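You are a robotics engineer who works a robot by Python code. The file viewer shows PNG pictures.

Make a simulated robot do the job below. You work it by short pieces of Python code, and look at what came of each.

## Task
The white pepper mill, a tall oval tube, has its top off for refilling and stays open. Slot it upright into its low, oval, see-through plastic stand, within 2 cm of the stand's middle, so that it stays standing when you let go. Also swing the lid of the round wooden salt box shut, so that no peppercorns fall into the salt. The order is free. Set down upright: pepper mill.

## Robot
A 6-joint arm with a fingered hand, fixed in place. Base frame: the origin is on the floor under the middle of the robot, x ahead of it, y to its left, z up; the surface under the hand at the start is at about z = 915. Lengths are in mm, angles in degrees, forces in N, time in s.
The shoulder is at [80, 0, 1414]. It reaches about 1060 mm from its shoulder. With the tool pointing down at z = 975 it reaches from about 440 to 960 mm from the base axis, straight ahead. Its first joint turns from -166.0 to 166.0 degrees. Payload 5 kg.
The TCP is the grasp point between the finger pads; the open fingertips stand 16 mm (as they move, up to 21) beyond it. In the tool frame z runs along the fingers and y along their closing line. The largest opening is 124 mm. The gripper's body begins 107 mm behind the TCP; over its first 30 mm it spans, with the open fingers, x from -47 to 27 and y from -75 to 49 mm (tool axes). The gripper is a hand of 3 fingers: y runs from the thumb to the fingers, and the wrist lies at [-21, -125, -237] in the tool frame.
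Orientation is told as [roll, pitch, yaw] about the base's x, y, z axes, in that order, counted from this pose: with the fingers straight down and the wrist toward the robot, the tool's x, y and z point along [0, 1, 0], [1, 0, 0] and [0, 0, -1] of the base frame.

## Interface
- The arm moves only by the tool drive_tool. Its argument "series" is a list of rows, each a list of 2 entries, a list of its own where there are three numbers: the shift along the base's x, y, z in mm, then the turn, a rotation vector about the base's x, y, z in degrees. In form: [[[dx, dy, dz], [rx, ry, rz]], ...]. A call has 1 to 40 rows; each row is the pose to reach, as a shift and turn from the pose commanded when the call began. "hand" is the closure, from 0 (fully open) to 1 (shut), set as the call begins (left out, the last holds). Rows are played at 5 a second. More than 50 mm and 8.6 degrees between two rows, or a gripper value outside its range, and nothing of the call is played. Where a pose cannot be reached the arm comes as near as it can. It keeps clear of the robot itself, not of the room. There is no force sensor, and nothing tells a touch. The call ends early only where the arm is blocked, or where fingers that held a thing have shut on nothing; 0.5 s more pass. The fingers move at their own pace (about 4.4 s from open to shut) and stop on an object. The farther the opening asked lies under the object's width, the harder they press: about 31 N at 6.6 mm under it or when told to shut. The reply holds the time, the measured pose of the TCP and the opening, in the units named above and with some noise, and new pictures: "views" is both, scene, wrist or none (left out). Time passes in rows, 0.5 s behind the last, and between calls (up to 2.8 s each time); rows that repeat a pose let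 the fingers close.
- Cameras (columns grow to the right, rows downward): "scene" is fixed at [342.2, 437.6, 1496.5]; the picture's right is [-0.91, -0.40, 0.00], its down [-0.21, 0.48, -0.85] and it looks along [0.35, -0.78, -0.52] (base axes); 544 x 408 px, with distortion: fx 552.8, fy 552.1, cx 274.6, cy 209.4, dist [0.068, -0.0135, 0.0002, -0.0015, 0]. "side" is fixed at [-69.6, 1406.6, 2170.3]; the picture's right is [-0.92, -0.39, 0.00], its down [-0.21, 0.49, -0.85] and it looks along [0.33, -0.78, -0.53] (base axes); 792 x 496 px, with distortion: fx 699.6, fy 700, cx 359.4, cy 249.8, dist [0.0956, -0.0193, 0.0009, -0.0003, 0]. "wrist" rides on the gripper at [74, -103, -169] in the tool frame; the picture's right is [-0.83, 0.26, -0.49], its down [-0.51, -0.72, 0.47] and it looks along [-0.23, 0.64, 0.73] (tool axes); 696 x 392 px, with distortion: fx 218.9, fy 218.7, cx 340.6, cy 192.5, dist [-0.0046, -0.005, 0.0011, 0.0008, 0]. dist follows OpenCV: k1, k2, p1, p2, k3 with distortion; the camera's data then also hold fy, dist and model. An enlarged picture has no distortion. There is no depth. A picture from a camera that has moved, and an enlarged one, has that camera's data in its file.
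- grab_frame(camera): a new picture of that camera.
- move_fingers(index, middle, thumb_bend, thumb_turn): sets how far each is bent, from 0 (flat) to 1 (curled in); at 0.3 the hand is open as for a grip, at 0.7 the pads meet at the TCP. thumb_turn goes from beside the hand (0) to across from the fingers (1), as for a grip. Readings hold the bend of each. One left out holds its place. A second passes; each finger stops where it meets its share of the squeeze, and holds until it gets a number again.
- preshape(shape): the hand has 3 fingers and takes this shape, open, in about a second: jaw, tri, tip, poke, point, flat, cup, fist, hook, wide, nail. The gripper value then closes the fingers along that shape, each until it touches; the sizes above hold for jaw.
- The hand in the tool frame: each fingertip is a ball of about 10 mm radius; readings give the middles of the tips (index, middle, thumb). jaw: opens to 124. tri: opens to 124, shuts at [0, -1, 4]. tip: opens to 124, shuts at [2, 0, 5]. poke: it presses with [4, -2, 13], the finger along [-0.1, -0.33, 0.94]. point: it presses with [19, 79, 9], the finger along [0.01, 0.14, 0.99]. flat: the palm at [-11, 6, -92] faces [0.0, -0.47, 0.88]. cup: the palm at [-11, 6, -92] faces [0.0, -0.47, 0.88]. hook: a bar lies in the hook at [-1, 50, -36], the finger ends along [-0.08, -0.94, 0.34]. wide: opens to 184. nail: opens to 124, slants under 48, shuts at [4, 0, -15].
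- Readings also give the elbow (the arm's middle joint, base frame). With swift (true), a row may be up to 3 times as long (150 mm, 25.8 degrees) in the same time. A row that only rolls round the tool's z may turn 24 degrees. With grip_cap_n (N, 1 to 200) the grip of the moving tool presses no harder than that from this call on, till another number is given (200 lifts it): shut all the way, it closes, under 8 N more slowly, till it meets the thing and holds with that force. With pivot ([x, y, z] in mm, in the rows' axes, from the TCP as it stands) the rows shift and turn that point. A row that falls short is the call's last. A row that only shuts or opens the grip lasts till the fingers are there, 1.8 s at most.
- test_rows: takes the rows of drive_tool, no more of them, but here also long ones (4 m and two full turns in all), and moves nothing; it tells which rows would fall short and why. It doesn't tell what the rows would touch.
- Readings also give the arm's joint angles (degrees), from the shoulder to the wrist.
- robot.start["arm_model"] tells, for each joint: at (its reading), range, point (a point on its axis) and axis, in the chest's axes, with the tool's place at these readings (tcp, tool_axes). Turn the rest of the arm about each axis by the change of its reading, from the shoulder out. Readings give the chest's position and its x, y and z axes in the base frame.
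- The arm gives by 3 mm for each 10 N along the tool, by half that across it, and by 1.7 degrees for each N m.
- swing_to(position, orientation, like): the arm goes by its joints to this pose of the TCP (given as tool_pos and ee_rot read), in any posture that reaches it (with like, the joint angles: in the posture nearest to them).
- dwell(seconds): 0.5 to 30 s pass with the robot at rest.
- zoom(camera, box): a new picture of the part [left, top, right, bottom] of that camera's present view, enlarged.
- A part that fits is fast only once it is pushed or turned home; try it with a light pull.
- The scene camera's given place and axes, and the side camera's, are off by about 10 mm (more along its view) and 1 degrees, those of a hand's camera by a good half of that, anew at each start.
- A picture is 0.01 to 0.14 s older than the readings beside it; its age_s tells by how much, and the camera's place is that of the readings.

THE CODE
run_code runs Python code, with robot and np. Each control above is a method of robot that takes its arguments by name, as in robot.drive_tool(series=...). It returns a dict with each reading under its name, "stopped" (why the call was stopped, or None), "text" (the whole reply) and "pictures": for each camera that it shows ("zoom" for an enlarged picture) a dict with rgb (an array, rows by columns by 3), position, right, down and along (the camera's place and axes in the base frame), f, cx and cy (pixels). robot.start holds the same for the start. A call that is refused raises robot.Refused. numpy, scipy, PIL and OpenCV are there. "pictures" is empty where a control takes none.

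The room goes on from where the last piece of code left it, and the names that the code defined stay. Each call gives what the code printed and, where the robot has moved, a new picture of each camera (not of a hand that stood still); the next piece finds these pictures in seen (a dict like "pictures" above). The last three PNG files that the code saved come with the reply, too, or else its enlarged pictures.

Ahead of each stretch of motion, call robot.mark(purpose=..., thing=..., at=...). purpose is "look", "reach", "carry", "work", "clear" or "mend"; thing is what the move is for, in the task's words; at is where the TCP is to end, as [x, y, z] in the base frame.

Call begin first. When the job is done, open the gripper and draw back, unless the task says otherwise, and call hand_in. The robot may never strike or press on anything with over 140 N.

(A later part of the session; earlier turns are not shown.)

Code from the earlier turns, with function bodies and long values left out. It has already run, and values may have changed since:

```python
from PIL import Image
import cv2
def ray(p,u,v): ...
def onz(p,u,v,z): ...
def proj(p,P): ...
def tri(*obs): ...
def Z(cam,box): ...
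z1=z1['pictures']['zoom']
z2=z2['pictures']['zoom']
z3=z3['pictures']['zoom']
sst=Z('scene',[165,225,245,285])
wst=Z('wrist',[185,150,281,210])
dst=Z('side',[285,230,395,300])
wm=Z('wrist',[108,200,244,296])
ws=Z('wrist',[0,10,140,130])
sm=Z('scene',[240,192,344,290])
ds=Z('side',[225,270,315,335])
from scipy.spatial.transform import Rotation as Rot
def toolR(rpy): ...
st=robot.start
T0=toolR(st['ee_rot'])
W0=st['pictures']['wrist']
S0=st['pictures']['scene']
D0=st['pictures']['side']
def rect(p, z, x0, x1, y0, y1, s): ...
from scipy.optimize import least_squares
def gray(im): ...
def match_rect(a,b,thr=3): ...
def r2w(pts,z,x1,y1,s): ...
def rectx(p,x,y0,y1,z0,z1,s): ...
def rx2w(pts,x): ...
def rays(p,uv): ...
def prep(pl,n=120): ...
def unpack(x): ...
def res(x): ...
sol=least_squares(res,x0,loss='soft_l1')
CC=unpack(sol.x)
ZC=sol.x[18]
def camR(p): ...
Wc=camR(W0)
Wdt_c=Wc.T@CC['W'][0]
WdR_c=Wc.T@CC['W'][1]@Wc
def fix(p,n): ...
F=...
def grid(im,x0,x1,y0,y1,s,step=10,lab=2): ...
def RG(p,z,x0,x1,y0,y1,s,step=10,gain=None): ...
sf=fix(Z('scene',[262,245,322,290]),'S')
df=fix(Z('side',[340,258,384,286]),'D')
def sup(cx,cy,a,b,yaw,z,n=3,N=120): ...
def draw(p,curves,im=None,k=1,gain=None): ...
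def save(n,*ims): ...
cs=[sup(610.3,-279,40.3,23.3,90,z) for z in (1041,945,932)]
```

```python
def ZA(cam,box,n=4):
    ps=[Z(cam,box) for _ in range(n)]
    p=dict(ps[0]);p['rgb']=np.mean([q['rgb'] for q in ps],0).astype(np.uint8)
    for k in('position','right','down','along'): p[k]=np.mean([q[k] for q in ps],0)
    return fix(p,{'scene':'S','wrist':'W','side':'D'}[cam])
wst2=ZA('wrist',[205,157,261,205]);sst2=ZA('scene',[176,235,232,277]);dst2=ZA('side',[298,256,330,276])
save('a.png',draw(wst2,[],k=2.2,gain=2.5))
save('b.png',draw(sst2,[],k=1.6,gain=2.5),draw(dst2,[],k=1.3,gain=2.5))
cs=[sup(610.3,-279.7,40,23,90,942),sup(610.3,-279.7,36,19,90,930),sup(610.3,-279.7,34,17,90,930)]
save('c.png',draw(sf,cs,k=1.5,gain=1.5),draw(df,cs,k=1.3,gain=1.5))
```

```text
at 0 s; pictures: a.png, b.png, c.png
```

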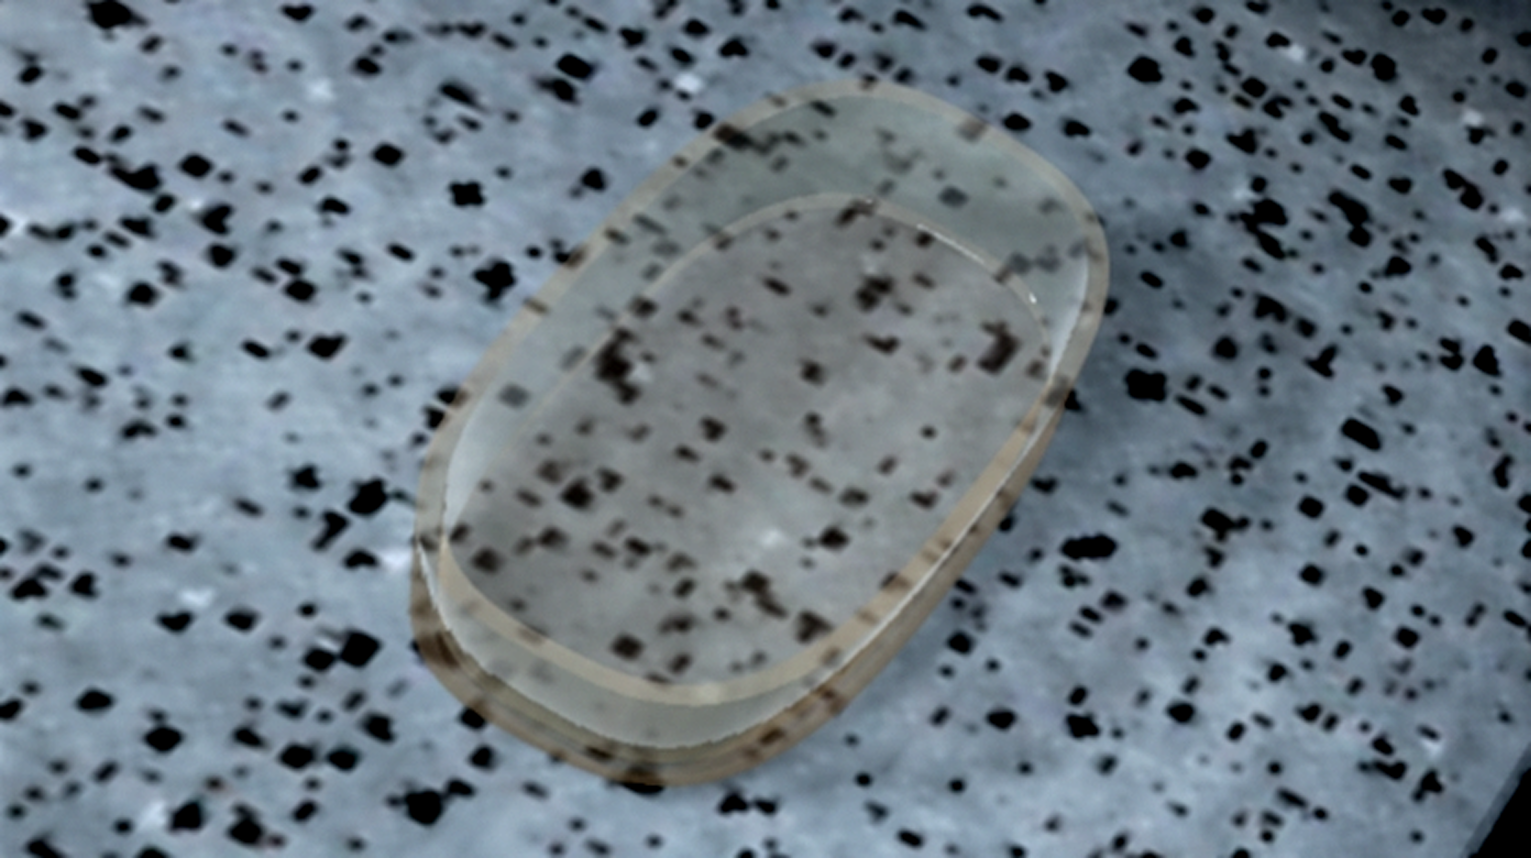

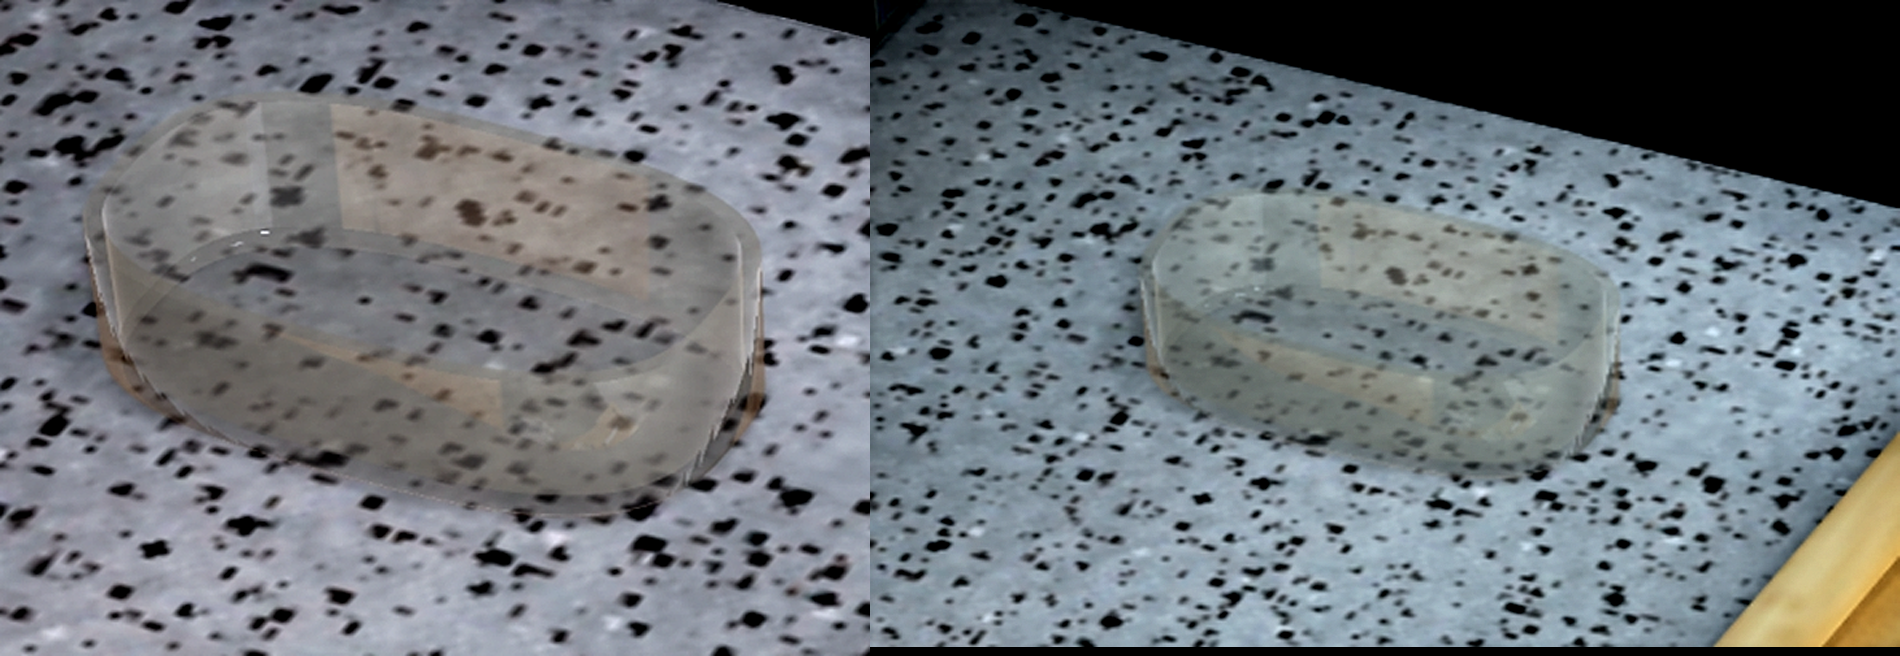

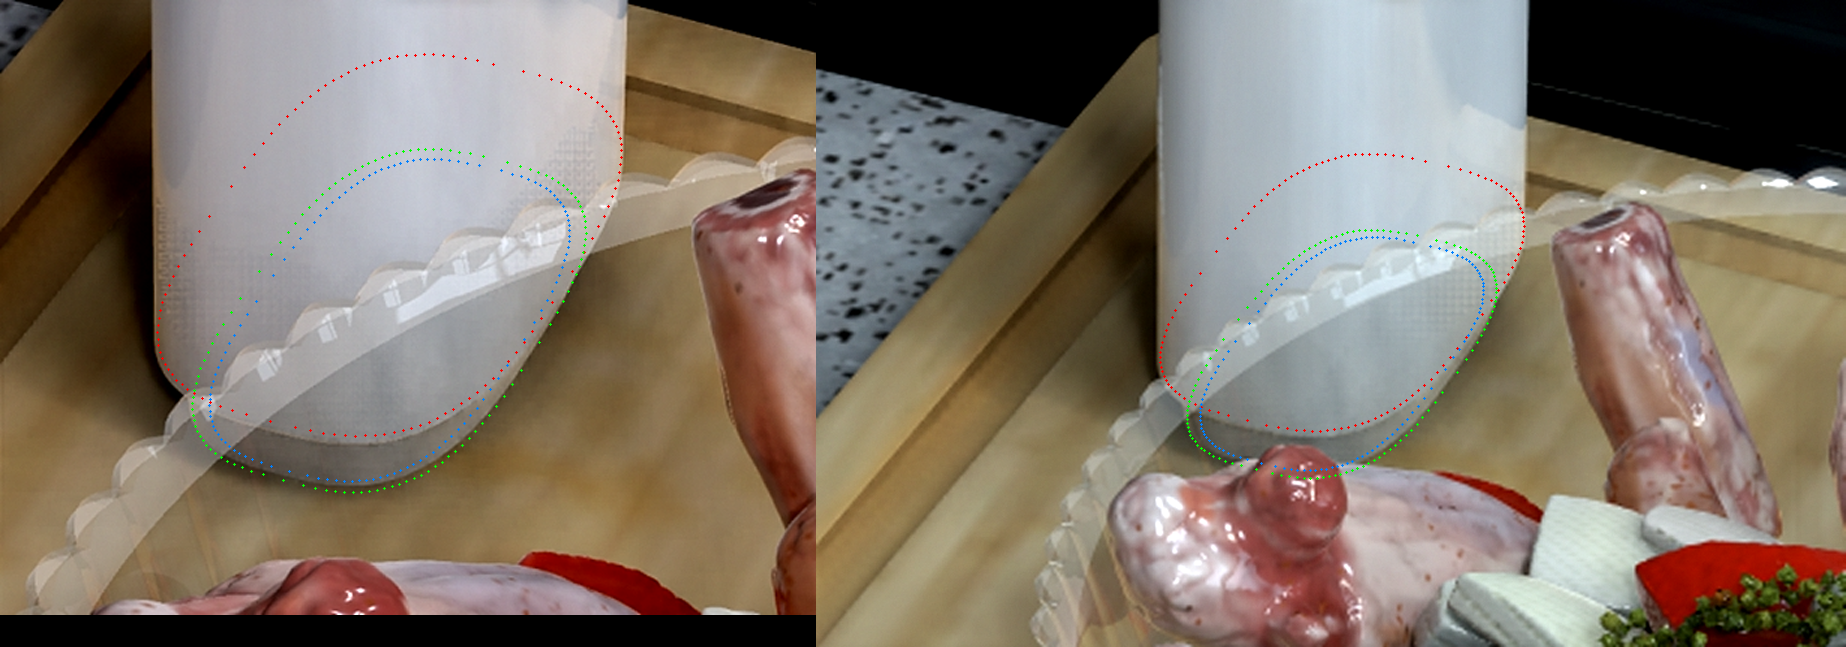

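```python
def dk(pts,k): return (np.array(pts,float)+0.5)/k-0.5
def supd(P,cx,cy,a,b,yaw,n):
    c,s=np.cos(np.radians(yaw)),np.sin(np.radians(yaw))
    u=c*(P[:,0]-cx)+s*(P[:,1]-cy);v=-s*(P[:,0]-cx)+c*(P[:,1]-cy)
    f=(np.abs(u/a)**n+np.abs(v/b)**n)**(1/n)
    gu=f**(1-n)*np.abs(u/a)**(n-1)/a;gv=f**(1-n)*np.abs(v/b)**(n-1)/b
    return (f-1)/np.hypot(gu,gv)
def onzs(p,uv,z): return np.array([onz(p,u,v,z) for u,v in uv])
wo=dk([(860,79),(950,105),(1040,160),(1095,215),(1109,270),(1098,335),(1000,495),(930,575),(860,645),(790,685),(700,705),(620,694),(540,660),(470,615),(425,555),(415,510),(430,440),(480,360),(560,270),(640,188),(720,125),(790,90)],2.2)
wi=dk([(860,96),(950,123),(1030,172),(1078,220),(1088,270),(1078,315),(1030,415),(950,520),(870,605),(790,660),(700,684),(620,672),(540,638),(470,585),(445,535),(448,470),(480,395),(560,295),(640,210),(800,108)],2.2)
so=dk([(85,225),(105,175),(170,115),(230,96),(300,93),(400,106),(500,126),(600,150),(700,185),(750,225),(762,262)],1.6)
si=dk([(103,210),(260,103),(330,104),(450,123),(560,148),(650,176),(738,238)],1.6)
def f(x):
    cx,cy,a,b,yaw,n,z,w=x
    return np.concatenate([supd(onzs(wst2,wo,z),cx,cy,a,b,yaw,n),supd(onzs(sst2,so,z),cx,cy,a,b,yaw,n),supd(onzs(wst2,wi,z),cx,cy,a-w,b-w,yaw,n),supd(onzs(sst2,si,z),cx,cy,a-w,b-w,yaw,n)])
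s2=least_squares(f,[774,-265,40,23,0,3,931,2]);print('stand',s2.x,np.std(s2.fun));STD=s2.x
cx,cy,a,b,yaw,n,z,w=s2.x
cs=[sup(cx,cy,a,b,yaw,z,n),sup(cx,cy,a-w,b-w,yaw,z,n),sup(cx,cy,a,b,yaw,ZC,n)]
save('a.png',draw(wst2,cs,k=1.4,gain=2),draw(sst2,cs,k=1.6,gain=2))
mo_w=np.array([(109,140),(125,103),(170,62),(240,37),(300,46),(380,77),(450,116),(492,153),(502,185),(485,225),(450,262),(385,285),(310,272),(220,234),(150,198),(120,170)],float)
mo_s=np.array([(192,118),(205,90),(232,58),(260,41),(285,37),(320,43),(344,66),(333,98),(305,128),(280,142),(255,146),(220,140),(200,131)],float)
def f(x):
    cx,cy,a,b,yaw,n,z=x
    return np.concatenate([supd(onzs(F['wm'],mo_w,z),cx,cy,a,b,yaw,n),supd(onzs(F['sm'],mo_s,z),cx,cy,a,b,yaw,n)])
s3=least_squares(f,[610,-279,40,23,90,3,1041]);print('mill',s3.x,np.std(s3.fun));MILL=s3.x
cx,cy,a,b,yaw,n,z=MILL
cs=[sup(cx,cy,a,b,yaw,z,n),sup(cx,cy,a,b,yaw,941,n)]
save('b.png',draw(F['sm'],cs,k=1.6),draw(F['wm'],cs,k=1.4))
# peg: in the plane x=610
for uv in [(487,270),(585,312)]:
    o,r=ray(F['wm'],*uv);print('peg',o+r*(610.3-o[0])/r[0])
print('peg tip',tri((F['wm'],580,312),(F['dst'],620,92)))
```

```text
stand [ 773.28 -265.05   39.88   23.11    0.35    2.88  932.48    1.97] 0.22362214318552276
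mill [ 610.36 -279.78   40.56   23.49   89.58    2.83 1039.8 ] 0.27843801662936635
peg [ 610.3  -324.31 1004.09]
peg [ 610.3  -354.03 1006.35]
peg tip (array([ 610.68, -352.92, 1000.9 ]), [0.2, 0.2])
at 0 s; pictures: a.png, b.png
```

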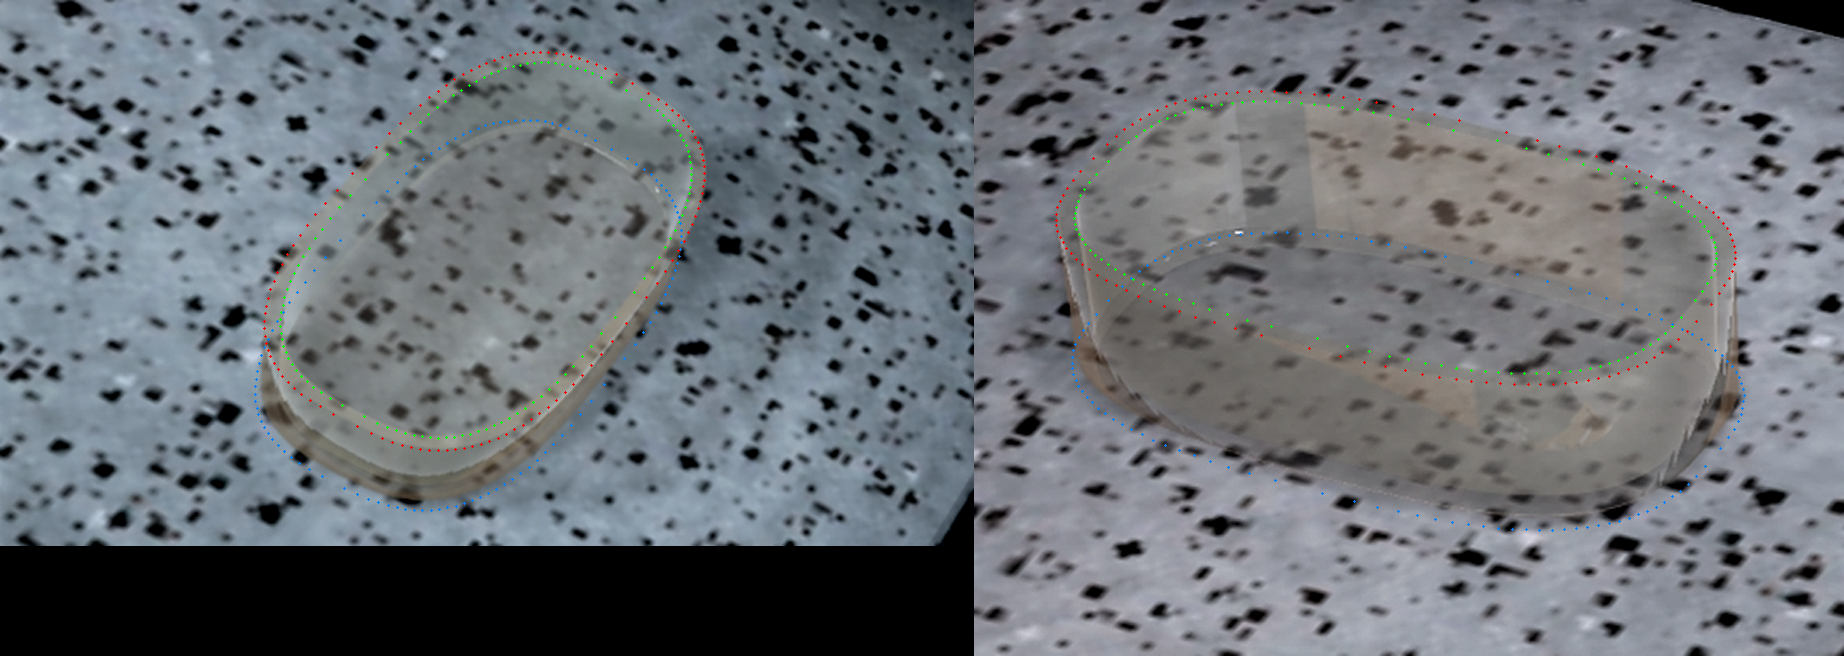

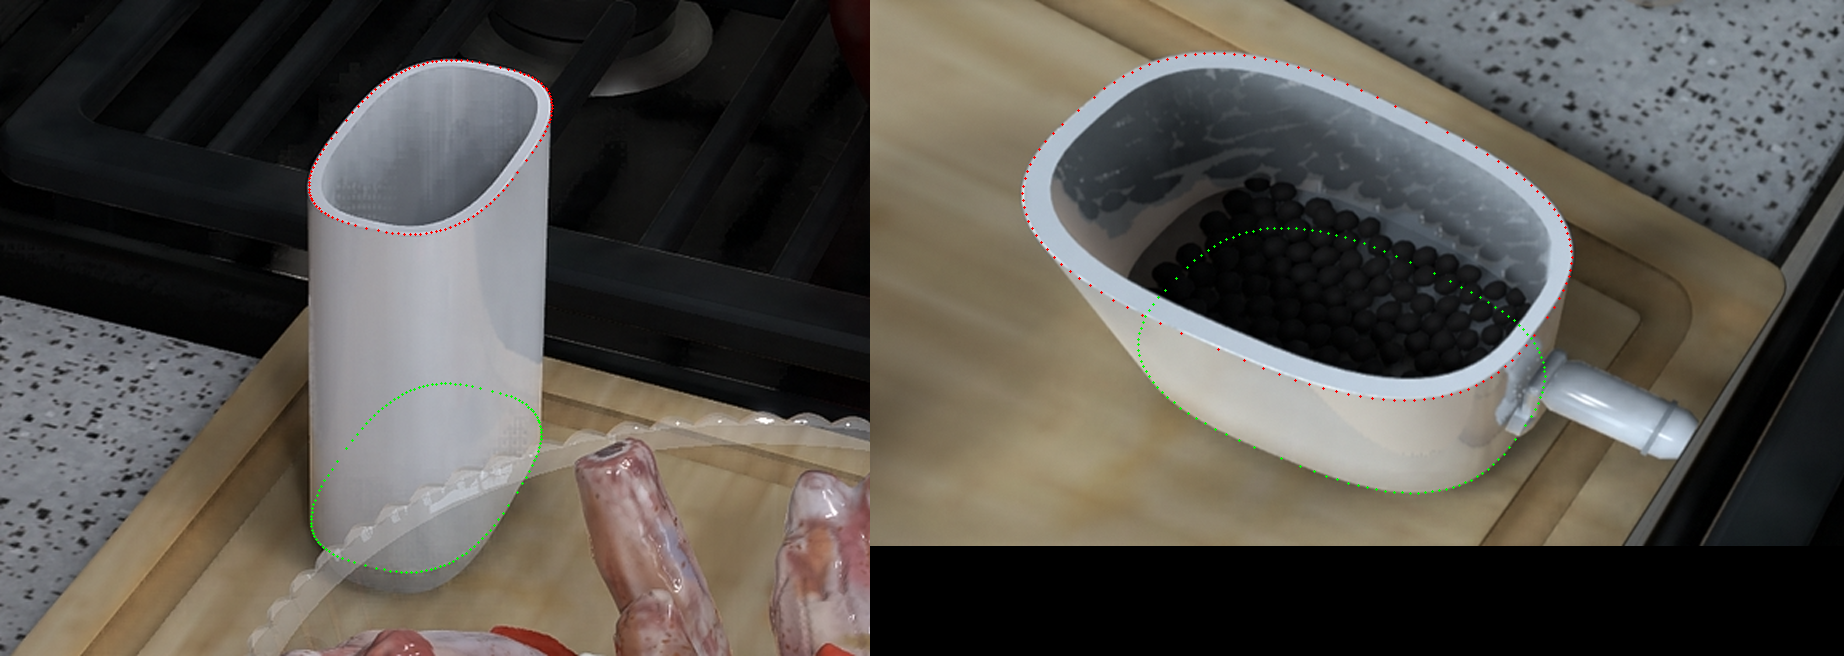

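```python
cab_s=fix(Z('scene',[100,0,340,120]),'S');cab_d=fix(Z('side',[190,0,500,200]),'D');fau=fix(Z('side',[160,240,330,380]),'D')
for yaw in (90,-90):
    rows=[[[610.4-646.2,-276+416,0],[0,0,0]],[[610.4-646.2,-276+416,1015-1132.7],[0,0,0]],[[610.4-646.2,-276+416,1050-1132.7],[0,0,0]],[[773-646.2,-265+416,1050-1132.7],[0,0,yaw]],[[773-646.2,-265+416,1000-1132.7],[0,0,yaw]]]
    r=robot.test_rows(series=rows);print(yaw,r['text'])
```

```text
90 would fall short: row 4, 5 (row 4: the arm is stretched; short by 21.0 mm and 11.0 degrees; no clear posture reaches the last pose from here; it does with the tool turned by [-21.0, -21.0, 0.0] degrees about the base axes)
fingertips at the last pose, as now bent (base frame): [[764.0, -194.0, 996.0], [789.0, -193.0, 995.0], [773.0, -337.0, 998.0]]
-90 every row is in reach
fingertips at the last pose, as now bent (base frame): [[782.0, -336.0, 996.0], [757.0, -337.0, 995.0], [773.0, -193.0, 998.0]]
at 0 s; pictures: scene, wrist, side, 037_zoom.png, 038_zoom.png, 039_zoom.png
```

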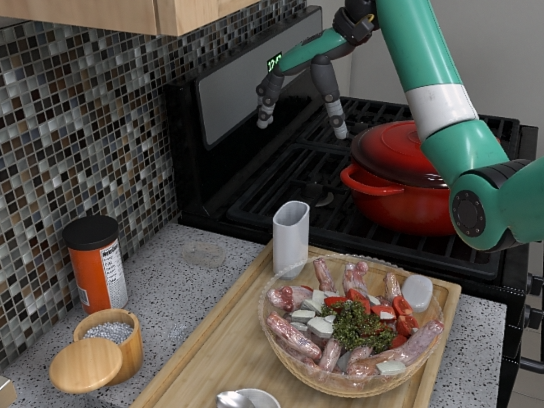

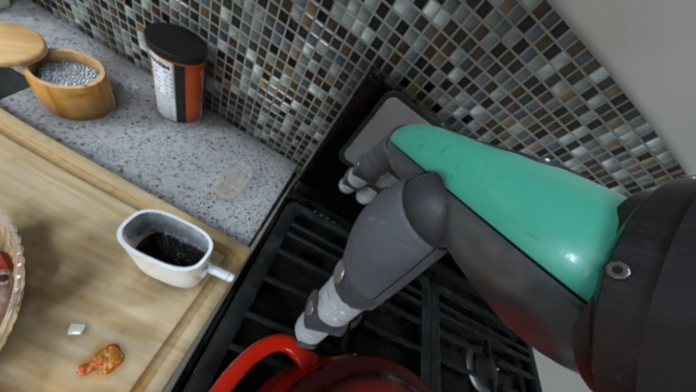

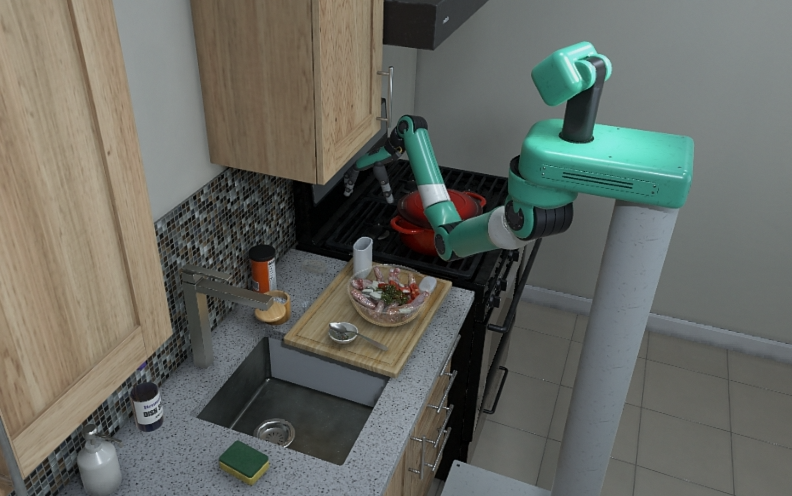

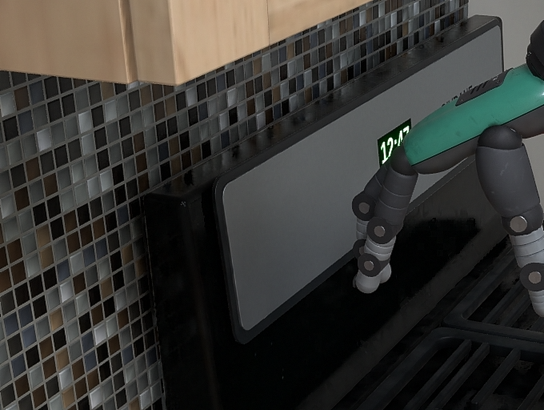

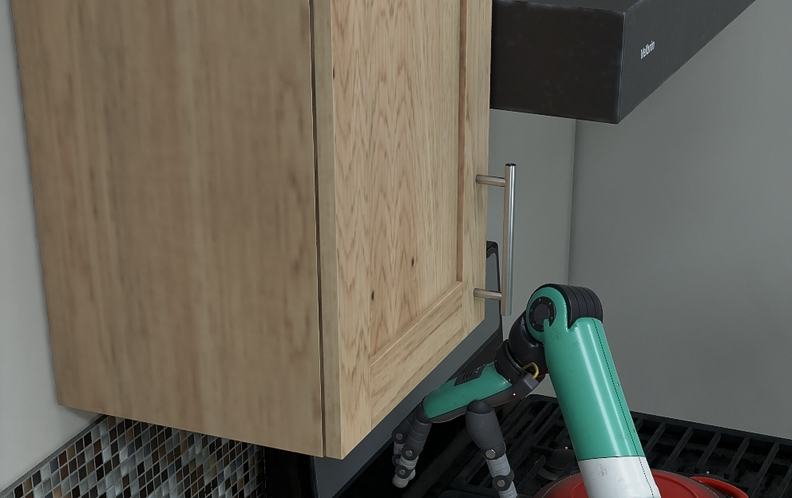

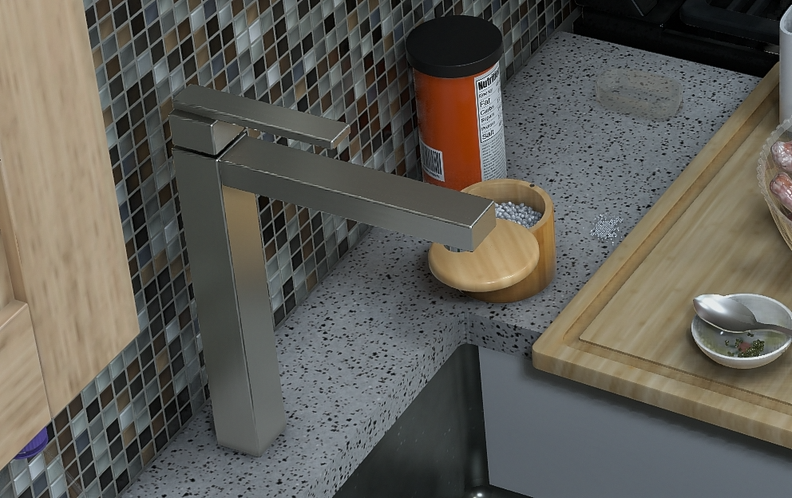

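```python
def onx(p,u,v,x):
    o,r=ray(p,u,v);return o+r*(x-o[0])/r[0]
def ony(p,u,v,y):
    o,r=ray(p,u,v);return o+r*(y-o[1])/r[1]
c,e=tri((cab_s,175,85),(cab_d,341,459));print('cab corner',c,e)
print('cab wall',onx(cab_d,57,404,905),onx(cab_d,103,416,900))
print('cab far corner',onz(cab_d,485,318,c[2]),'handle low',onx(cab_d,506,315,c[0]-32))
fb=onz(fau,257,456,ZC);print('tap base',fb,onz(fau,286,428,ZC));print('spout',ony(fau,473,223,fb[1]),ony(fau,473,250,fb[1]),ony(fau,332,140,fb[1]))
print('can top',tri((F['S'],91,231),(F['W'],176,39),(fau,454,38)))
print('stove back',ony(cab_s,145,195,-355),ony(cab_s,215,178,-355),ony(cab_s,240,343,-355))
print('bowl rim',tri((F['S'],261,305),(F['D'],348,290)), onz(F['W'],24,270,1000),onz(F['S'],261,305,1000),onz(F['S'],285,270,1000),onz(F['S'],340,255,1000))
am=st['arm_model'];CH=np.array([0,0,1413.7])
q0=np.array(am['at']);pts=np.array(am['point']);axs=np.array(am['axis']);lim=np.array(am['range'])
def fk(q):
    Rm=np.eye(3);t=np.zeros(3);J=[];A=[]
    for i in range(7):
        J.append(Rm@pts[i]+t+CH);A.append(Rm@axs[i])
        if i==2: continue
        Ri=Rot.from_rotvec(axs[i]/np.linalg.norm(axs[i])*np.radians(q[i]-q0[i])).as_matrix()
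        t=t+Rm@(pts[i]-Ri@pts[i]);Rm=Rm@Ri
    return Rm@np.array(am['tcp'])+t+CH,Rm@np.array(am['tool_axes']).T,np.array(J),np.array(A)
idx=[0,1,3,4,5,6]
def ik(P,T,qi):
    def f(x):
        q=np.zeros(7);q[idx]=x;p,R_,_,_=fk(q)
        return np.r_[p-P,300*Rot.from_matrix(R_@T.T).as_rotvec()]
    s=least_squares(f,np.clip(qi[idx],lim[idx,0]+.01,lim[idx,1]-.01),bounds=(lim[idx,0],lim[idx,1]))
    q=np.zeros(7);q[idx]=s.x;return q,np.linalg.norm(s.fun)
np.set_printoptions(precision=1,suppress=True,linewidth=200)
def show(path,q=None):
    q=q0.copy() if q is None else q
    for P,T in path:
        q,e=ik(np.array(P,float),T,q);_,_,J,A=fk(q)
        print(np.array(P),'q',q[idx],'e%.1f'%e,'elb',J[3],'w',J[5],J[6])
    return q
show([([646,-416,1133],toolR([0,0,0])),([610,-276,1015],toolR([0,0,0])),([660,-276,1045],toolR([0,0,-30])),([720,-270,1045],toolR([0,0,-60])),([773,-265,1045],toolR([0,0,-90])),([773,-265,1003],toolR([0,0,-90]))]);
```

```text
cab corner [ 589.11   34.95 1392.39] [0.0, 0.0]
cab wall [ 905.     40.2  1393.74] [ 900.    -32.46 1349.31]
cab far corner [ 587.57 -347.48 1392.39] handle low [ 557.11 -332.59 1406.63]
tap base [830.82 267.66 912.17] [827.97 232.7  912.17]
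spout [ 630.16  267.66 1184.6 ] [ 631.77  267.66 1161.96] [ 733.16  267.66 1222.81]
can top (array([ 858.69,  -99.23, 1055.26]), [2.6, 0.5, 2.2])
stove back [ 878.53 -355.   1193.89] [ 815.47 -355.   1214.85] [ 804.63 -355.   1083.64]
bowl rim (array([ 604.07, -146.57,  955.86]), [1.2, 1.2]) [ 546.64 -194.66 1000.  ] [ 583.55 -100.52 1000.  ] [ 583.04 -186.   1000.  ] [ 518.87 -254.64 1000.  ]
[ 646 -416 1133] q [  44.8   45.4   87.1   25.8 -103.   -32.2] e0.0 elb [ 309.7 -227.7 1150.9] w [ 521.2 -437.4 1370.5] [ 563.3 -437.4 1314.6]
[ 610 -276 1015] q [ 36.3  22.5 107.6  21.1 -98.2 -27.2] e0.0 elb [ 237.7 -115.7 1045.8] w [ 485.2 -297.4 1252.5] [ 527.3 -297.4 1196.6]
[ 660 -276 1045] q [ 26.7  26.5 106.6  -2.  -96.1   2.4] e0.0 elb [ 277.   -99.1 1060.1] w [ 541.2 -232.1 1282.5] [ 577.7 -253.2 1226.6]
[ 720 -270 1045] q [ 17.2  34.3  92.5 -24.4 -97.2  33.3] e0.0 elb [ 335.   -78.7 1093.6] w [ 639.1 -172.6 1282.5] [ 660.1 -209.1 1226.6]
[ 773 -265 1045] q [  11.8   48.    66.5  -37.1 -102.7   65.9] e0.0 elb [ 407.9  -68.4 1165.7] w [ 751.6 -140.2 1282.5] [ 751.6 -182.3 1226.6]
[ 773 -265 1003] q [ 11.8  46.   63.6 -36.6 -98.8  68.9] e0.0 elb [ 399.3  -66.6 1154.3] w [ 751.6 -140.2 1240.5] [ 751.6 -182.3 1184.6]
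at 0 s; pictures: none, as the robot has not moved
```

```python
ims=[np.hstack([RG(F[k],z,400,700,-520,-170,0.8,step=25) for k in('S','W','D')]) for z in (1000,1035)]
Image.fromarray(np.vstack(ims)).save('a.png')
```

```text
at 0 s; pictures: a.png
```

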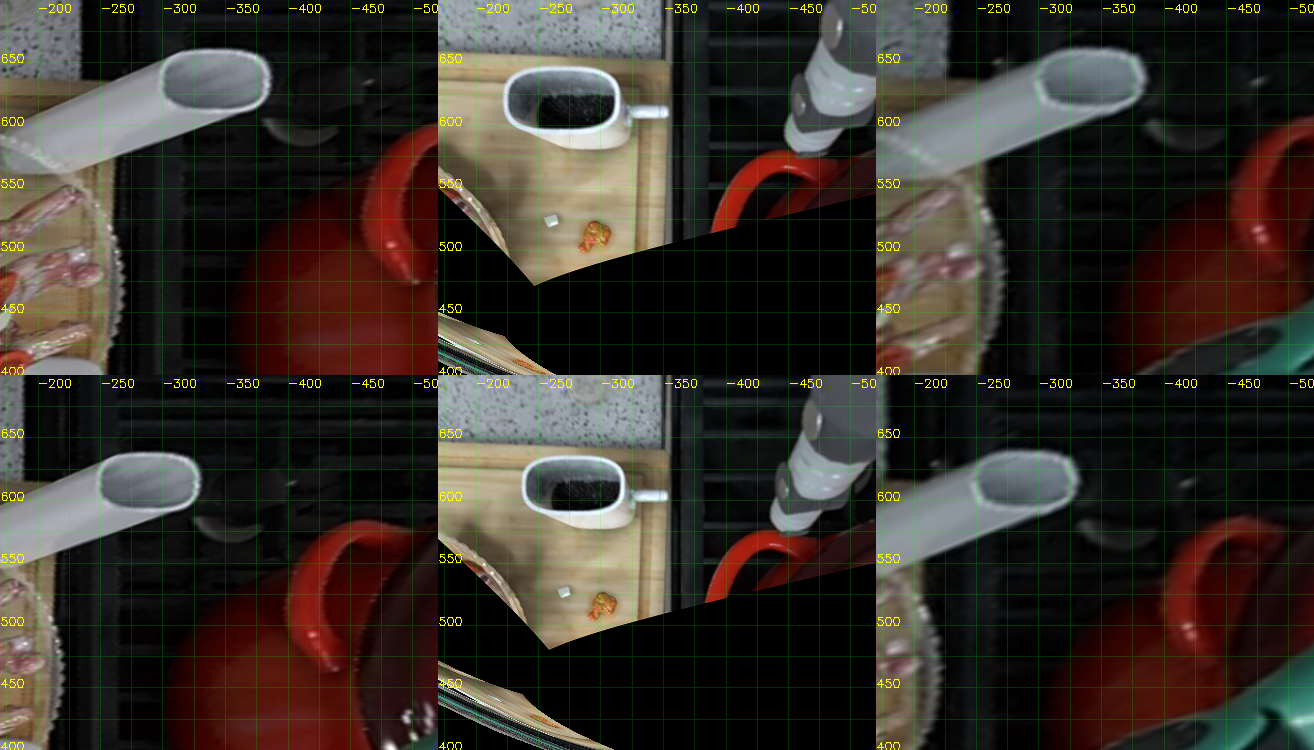

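```python
sb=fix(Z('scene',[240,225,480,408]),'S');db=fix(Z('side',[335,250,465,335]),'D');de=fix(Z('side',[390,150,550,275]),'D');se=fix(Z('scene',[344,90,544,270]),'S')
def circ(c,r,n=(0,0,1),N=80):
    n=np.array(n,float);n/=np.linalg.norm(n);a=np.cross(n,[0.3,0.5,0.1]);a/=np.linalg.norm(a);b=np.cross(n,a)
    t=np.linspace(0,2*np.pi,N)[:,None];return np.array(c)+r*(np.cos(t)*a+np.sin(t)*b)
_,_,J,A=fk(q0)
cs=[circ(J[4]+A[4]*s,45,A[4]) for s in (-80,-40,0,60,120)]+[circ(J[3],45,A[3])]
save('a.png',draw(se,cs,k=1.5),draw(de,cs,k=1.2))
save('b.png',draw(sb,[],k=1.6),draw(db,[],k=1.3))
```

```text
at 0 s; pictures: a.png, b.png
```

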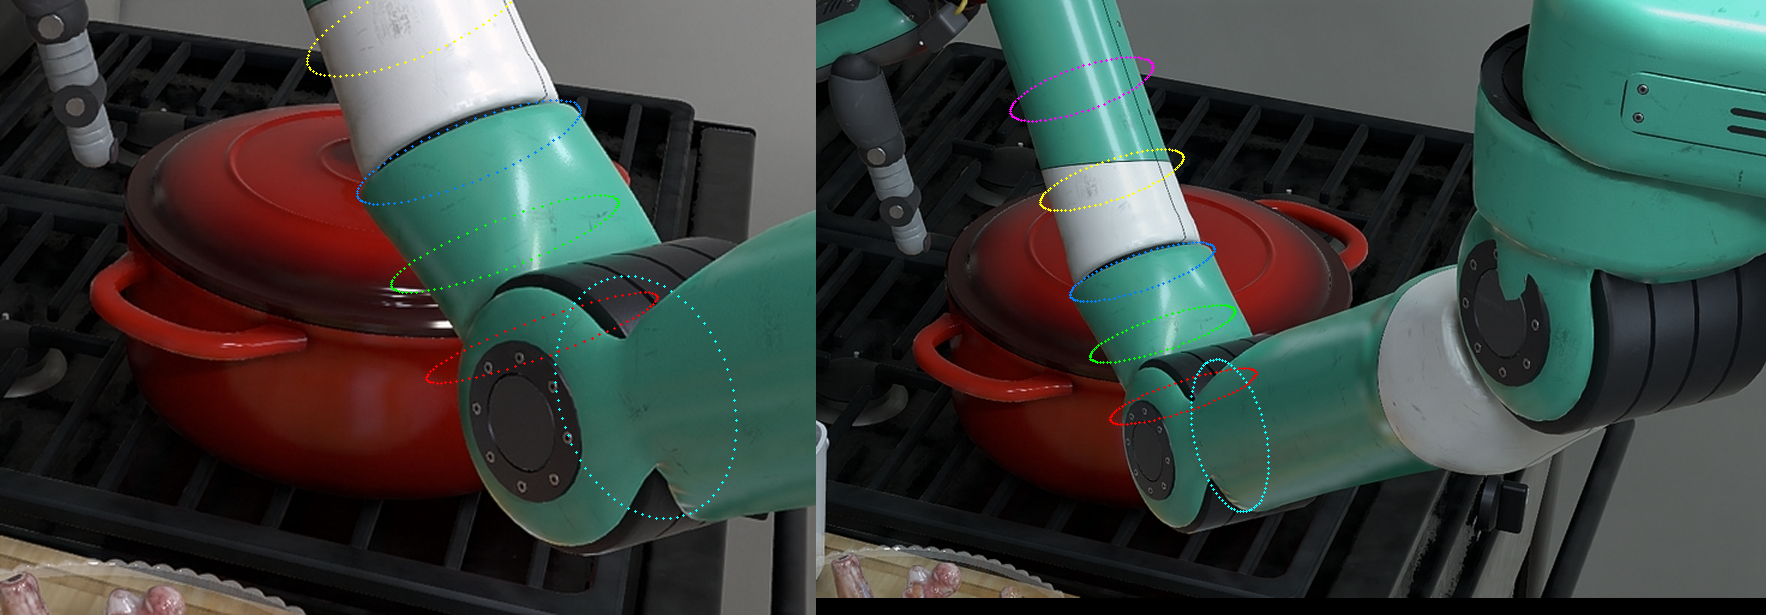

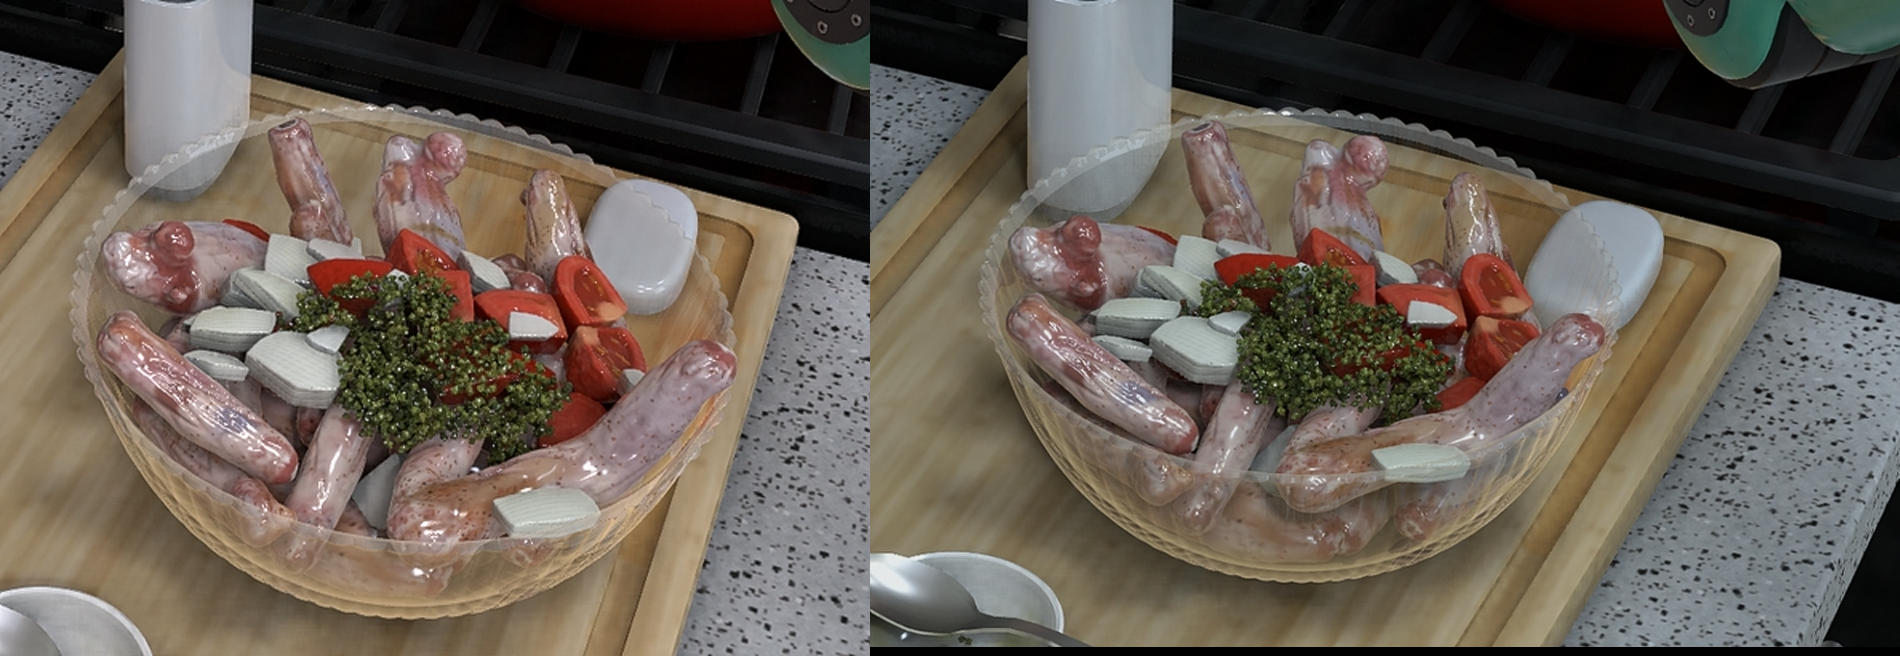

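```python
bs=dk([(72,300),(95,225),(170,158),(270,118),(380,105),(500,122),(600,168),(690,240),(733,330),(715,430),(620,510),(450,543),(300,515),(170,450),(95,370)],1.6)
bd=dk(np.array([(980,290),(1005,215),(1080,158),(1180,121),(1300,108),(1420,125),(1520,170),(1590,230),(1621,300),(1590,395),(1500,455),(1350,486),(1200,470),(1080,420),(1000,350)])-[870,0],1.3)
bw=np.array([(2,208),(14,228),(23,255),(26,280),(21,310),(8,338)],float)
def f(x):
    return np.concatenate([np.hypot(*(onzs(p,uv,x[2])[:,:2]-x[:2]).T)-x[3] for p,uv in ((sb,bs),(db,bd),(F['W'],bw))])
s4=least_squares(f,[460,-120,1020,115]);print(s4.x,np.std(s4.fun));BOWL=s4.x
bp=np.vstack([circ(BOWL[:3],BOWL[3]),circ(BOWL[:3]+[0,0,15],BOWL[3]*.9),circ(BOWL[:3]+[0,0,15],BOWL[3]*.5)])
print('bone',tri((sb,*dk([(712,362)],1.6)[0]),(db,*dk([(1580-870,332)],1.3)[0])))
def segd(P,a,b):
    t=np.clip((P-a)@(b-a)/((b-a)@(b-a)),0,1);return np.linalg.norm(P-(a+t[:,None]*(b-a)),axis=1).min()
def gaps(q):
    _,_,J,A=fk(q)
    return round(segd(bp,J[4]-A[4]*85,J[5])-45),round(segd(bp,J[3]-A[3]*50,J[3]+A[3]*50)-50)
def show(path,q=None):
    q=q0.copy() if q is None else q
    for P,T in path:
        q,e=ik(np.array(P,float),T,q);_,_,J,A=fk(q)
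        print(np.array(P),'q',q[idx],'e%.1f'%e,'elb',J[3],'w',J[5],'bowl gap',gaps(q))
    return q
show([([610,-276,1015],toolR([0,0,0])),([610,-276,1045],toolR([0,0,0])),([620,-276,1050],toolR([0,0,-15])),([660,-276,1055],toolR([0,0,-30])),([720,-270,1055],toolR([0,0,-60])),([773,-265,1045],toolR([0,0,-90])),([773,-265,1003],toolR([0,0,-90]))]);
```

```text
[ 465.  -122.  1019.4  118.1] 1.8912978982765136
bone (array([ 354.3, -109.2, 1038.6]), [0.2, 0.2])
[ 610 -276 1015] q [ 36.3  22.5 107.6  21.1 -98.2 -27.2] e0.0 elb [ 237.7 -115.7 1045.8] w [ 485.2 -297.4 1252.5] bowl gap (20, 39)
[ 610 -276 1045] q [  36.3   25.   109.2   21.4 -102.1  -25.7] e0.0 elb [ 250.2 -124.9 1054.5] w [ 485.2 -297.4 1282.5] bowl gap (20, 29)
[ 620 -276 1050] q [ 32.6  24.2 111.6  10.6 -99.9 -12.3] e0.0 elb [ 253.7 -110.9 1051.5] w [ 493.9 -264.4 1287.5] bowl gap (12, 31)
[ 660 -276 1055] q [ 26.7  27.3 107.1  -2.  -97.4   2.4] e0.0 elb [ 281.6 -101.4 1063.4] w [ 541.2 -232.1 1292.5] bowl gap (-6, 21)
[ 720 -270 1055] q [ 17.2  35.1  93.  -24.4 -98.3  32.8] e0.0 elb [ 338.8  -79.9 1097. ] w [ 639.1 -172.6 1292.5] bowl gap (12, 18)
[ 773 -265 1045] q [  11.8   48.    66.5  -37.1 -102.7   65.9] e0.0 elb [ 407.9  -68.4 1165.7] w [ 751.6 -140.2 1282.5] bowl gap (65, 81)
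[ 773 -265 1003] q [ 11.8  46.   63.6 -36.6 -98.8  68.9] e0.0 elb [ 399.3  -66.6 1154.3] w [ 751.6 -140.2 1240.5] bowl gap (49, 70)
at 0 s; pictures: none, as the robot has not moved
```

```python
bp=np.vstack([bp,[[354,-109,1040]]])
for z in (1020,1050,1080):
    print('z',z)
    for x in (610,640,670,700,730,773):
        q=q0.copy();row=[]
        for yaw in (0,-10,-20,-30,-45,-60,-75,-90):
            q,e=ik(np.array([x,-278,z]),toolR([0,0,yaw]),q);row.append('%4d%s'%(min(gaps(q)),'!' if e>0.5 else ' ')+'(%d)'%q[5])
        print(x,*row)
```

```text
z 1020
610   20 (-98)   18 (-97)   15 (-96)   10 (-95)   -2 (-97)  -11 (-100)  -13 (-105)  -16 (-111)
640   11 (-96)    7 (-94)    4 (-94)   -2 (-94)  -13 (-95)  -18 (-99)  -16 (-103)  -18 (-109)
670    2 (-94)   -1 (-92)   -5 (-91)  -12 (-92)  -21 (-93)  -21 (-97)  -18 (-102)   -5 (-108)
700   -3 (-91)   -8 (-90)  -11 (-89)  -19 (-89)  -25 (-91)  -16 (-95)   -4 (-100)   12 (-105)
730    2 (-88)   -4 (-87)   -8 (-87)  -13 (-87)  -12 (-89)    1 (-93)   12 (-98)   26 (-103)
773   25 (-84)   19 (-83)   16 (-82)   13 (-83)   13 (-85)   20 (-89)   35 (-94)   58 (-99)
z 1050
610   20 (-102)   18 (-101)   15 (-100)    9 (-100)   -3 (-101)  -11 (-104)  -13 (-108)  -15 (-114)
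640   11 (-100)    8 (-98)    4 (-98)   -2 (-98)  -13 (-99)  -18 (-102)  -15 (-107)   -7 (-112)
670    4 (-97)   -1 (-96)   -4 (-95)  -11 (-95)  -21 (-97)  -18 (-100)   -6 (-105)   11 (-110)
700    4 (-95)   -2 (-93)   -6 (-93)  -10 (-93)  -14 (-95)   -3 (-98)   12 (-103)   21 (-108)
730   14 (-92)    8 (-91)    4 (-90)    3 (-91)    4 (-93)   13 (-96)   22 (-101)   38 (-106)
773   38 (-87)   31 (-86)   26 (-86)   23 (-86)   24 (-89)   33 (-92)   48 (-97)   70 (-102)
z 1080
610   15 (-106)   16 (-105)   12 (-104)    7 (-104)   -6 (-105)  -14 (-108)  -13 (-112)   -9!(-114)
640    8 (-103)    7 (-102)    3 (-102)   -3 (-102)  -14 (-103)  -15 (-106)   -4 (-110)    9!(-114)
670    7 (-101)    4 (-100)    0 (-99)   -4 (-99)  -10 (-101)   -4 (-104)   10 (-108)   19 (-113)
700   14 (-98)   10 (-97)    6 (-96)    5 (-97)    4 (-98)   12 (-102)   20 (-106)   35 (-111)
730   28 (-95)   21 (-94)   17 (-94)   16 (-94)   17 (-96)   23 (-99)   35 (-103)   53 (-109)
773   51 (-90)   43 (-89)   38 (-89)   36 (-90)   39 (-92)   48 (-95)   63 (-100)   83 (-104)
at 0 s; pictures: none, as the robot has not moved
```

```python
def Tg(phi,yaw): return Rot.from_euler('z',yaw,degrees=True).as_matrix()@toolR([phi,0,0])
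for phi in (-40,-30,-20,-10,0,10):
    for sg in (1,-1):
        q=q0.copy();row=[]
        for P,yaw in [([610,-278,1015],0),([610,-278,1060],0),([640,-278,1070],20),([690,-275,1070],45),([740,-270,1070],70),([773,-265,1040],90),([773,-265,1003],90)]:
            q,e=ik(np.array(P),Tg(phi,sg*yaw),q);row.append('%4d%s'%(min(gaps(q)),'!' if e>0.5 else ' ')+'(%d,%d)'%(q[3],q[5]))
        print(phi,sg,*row,fk(q)[2][5])
for z in (1050,1085):
  print(z)
  for y in (-278,-300,-320,-340):
    q=q0.copy();row=[]
    for x in (610,640,670,700,730,773):
        q,e=ik(np.array([x,y,z]),toolR([0,0,0]),q);row.append('%4d'%(min(gaps(q))))
    print(y,*row)
```

```text
-40 1    7 (117,-78)   12 (120,-85)   10 (119,-84)    9 (108,-86)   10 (89,-93)   43 (65,-97)   33 (61,-95) [ 636.8 -389.8 1198.7]
-40 -1    7 (117,-78)   12 (120,-85)   -7 (108,-90)   18 (82,-99)  136 (37,-105)  202!(11,-103)  179!(11,-101) [ 833.4 -124.2 1223.3]
-30 1    4 (116,-85)    6 (119,-91)    9 (115,-92)    5 (102,-94)   29 (81,-99)   76 (56,-101)   65 (53,-98) [ 672.8 -389.8 1219.4]
-30 -1    4 (116,-85)    6 (119,-91)   -9 (110,-94)   17 (88,-100)   98 (54,-105)  207!(11,-100)  184!(11,-97) [ 833.6 -132.6 1230. ]
-20 1    8 (114,-90)    8 (117,-97)    9 (111,-98)    9 (95,-100)   59 (72,-104)  120 (43,-103)  112 (39,-100) [ 711.9 -389.8 1233.5]
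-20 -1    8 (114,-90)    8 (117,-97)  -15 (111,-97)   12 (93,-100)   73 (67,-105)  171 (26,-101)  186!(11,-93) [ 833.2 -140.  1233.7]
-10 1   15 (111,-95)   14 (114,-101)    9 (105,-103)   31 (86,-105)   94 (60,-108)  219!(11,-97)  195!(11,-94) [ 744.6 -385.  1242.6]
-10 -1   15 (111,-95)   14 (114,-101)  -10 (111,-99)    6 (98,-100)   51 (77,-103)  102 (51,-104)   91 (48,-100) [ 793.2 -140.2 1240.6]
0 1   20 (107,-98)   20 (109,-103)   12 (98,-106)   55 (76,-109)  142 (43,-108)  223!(11,-100)  200!(11,-97) [ 755.6 -369.2 1251. ]
0 -1   20 (107,-98)   20 (109,-103)    3 (109,-100)   -8 (101,-98)   30 (86,-101)   63 (66,-102)   49 (63,-98) [ 751.6 -140.2 1240.5]
10 1   27 (102,-100)   19 (104,-105)   28 (90,-109)   82 (63,-111)  234!(11,-102)  225!(11,-104)  202!(11,-101) [ 764.2 -355.1 1255.5]
10 -1   27 (102,-100)   19 (104,-105)   14 (107,-100)  -11 (104,-96)   13 (93,-97)   30 (77,-98)   18 (74,-94) [ 710.7 -140.2 1233.2]
1050
-278   20   11    4    4   14   38
-300   22   11    7   11   20   43
-320   20   12   10   17   26   49
-340   21   16   17   25   34   56
1085
-278   14    7    8   16   30   53
-300   13    9   12   22   36   60
-320   16   14   19   29   42   65
-340   22   21   27   39   49   72
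at 0 s; pictures: none, as the robot has not moved
```

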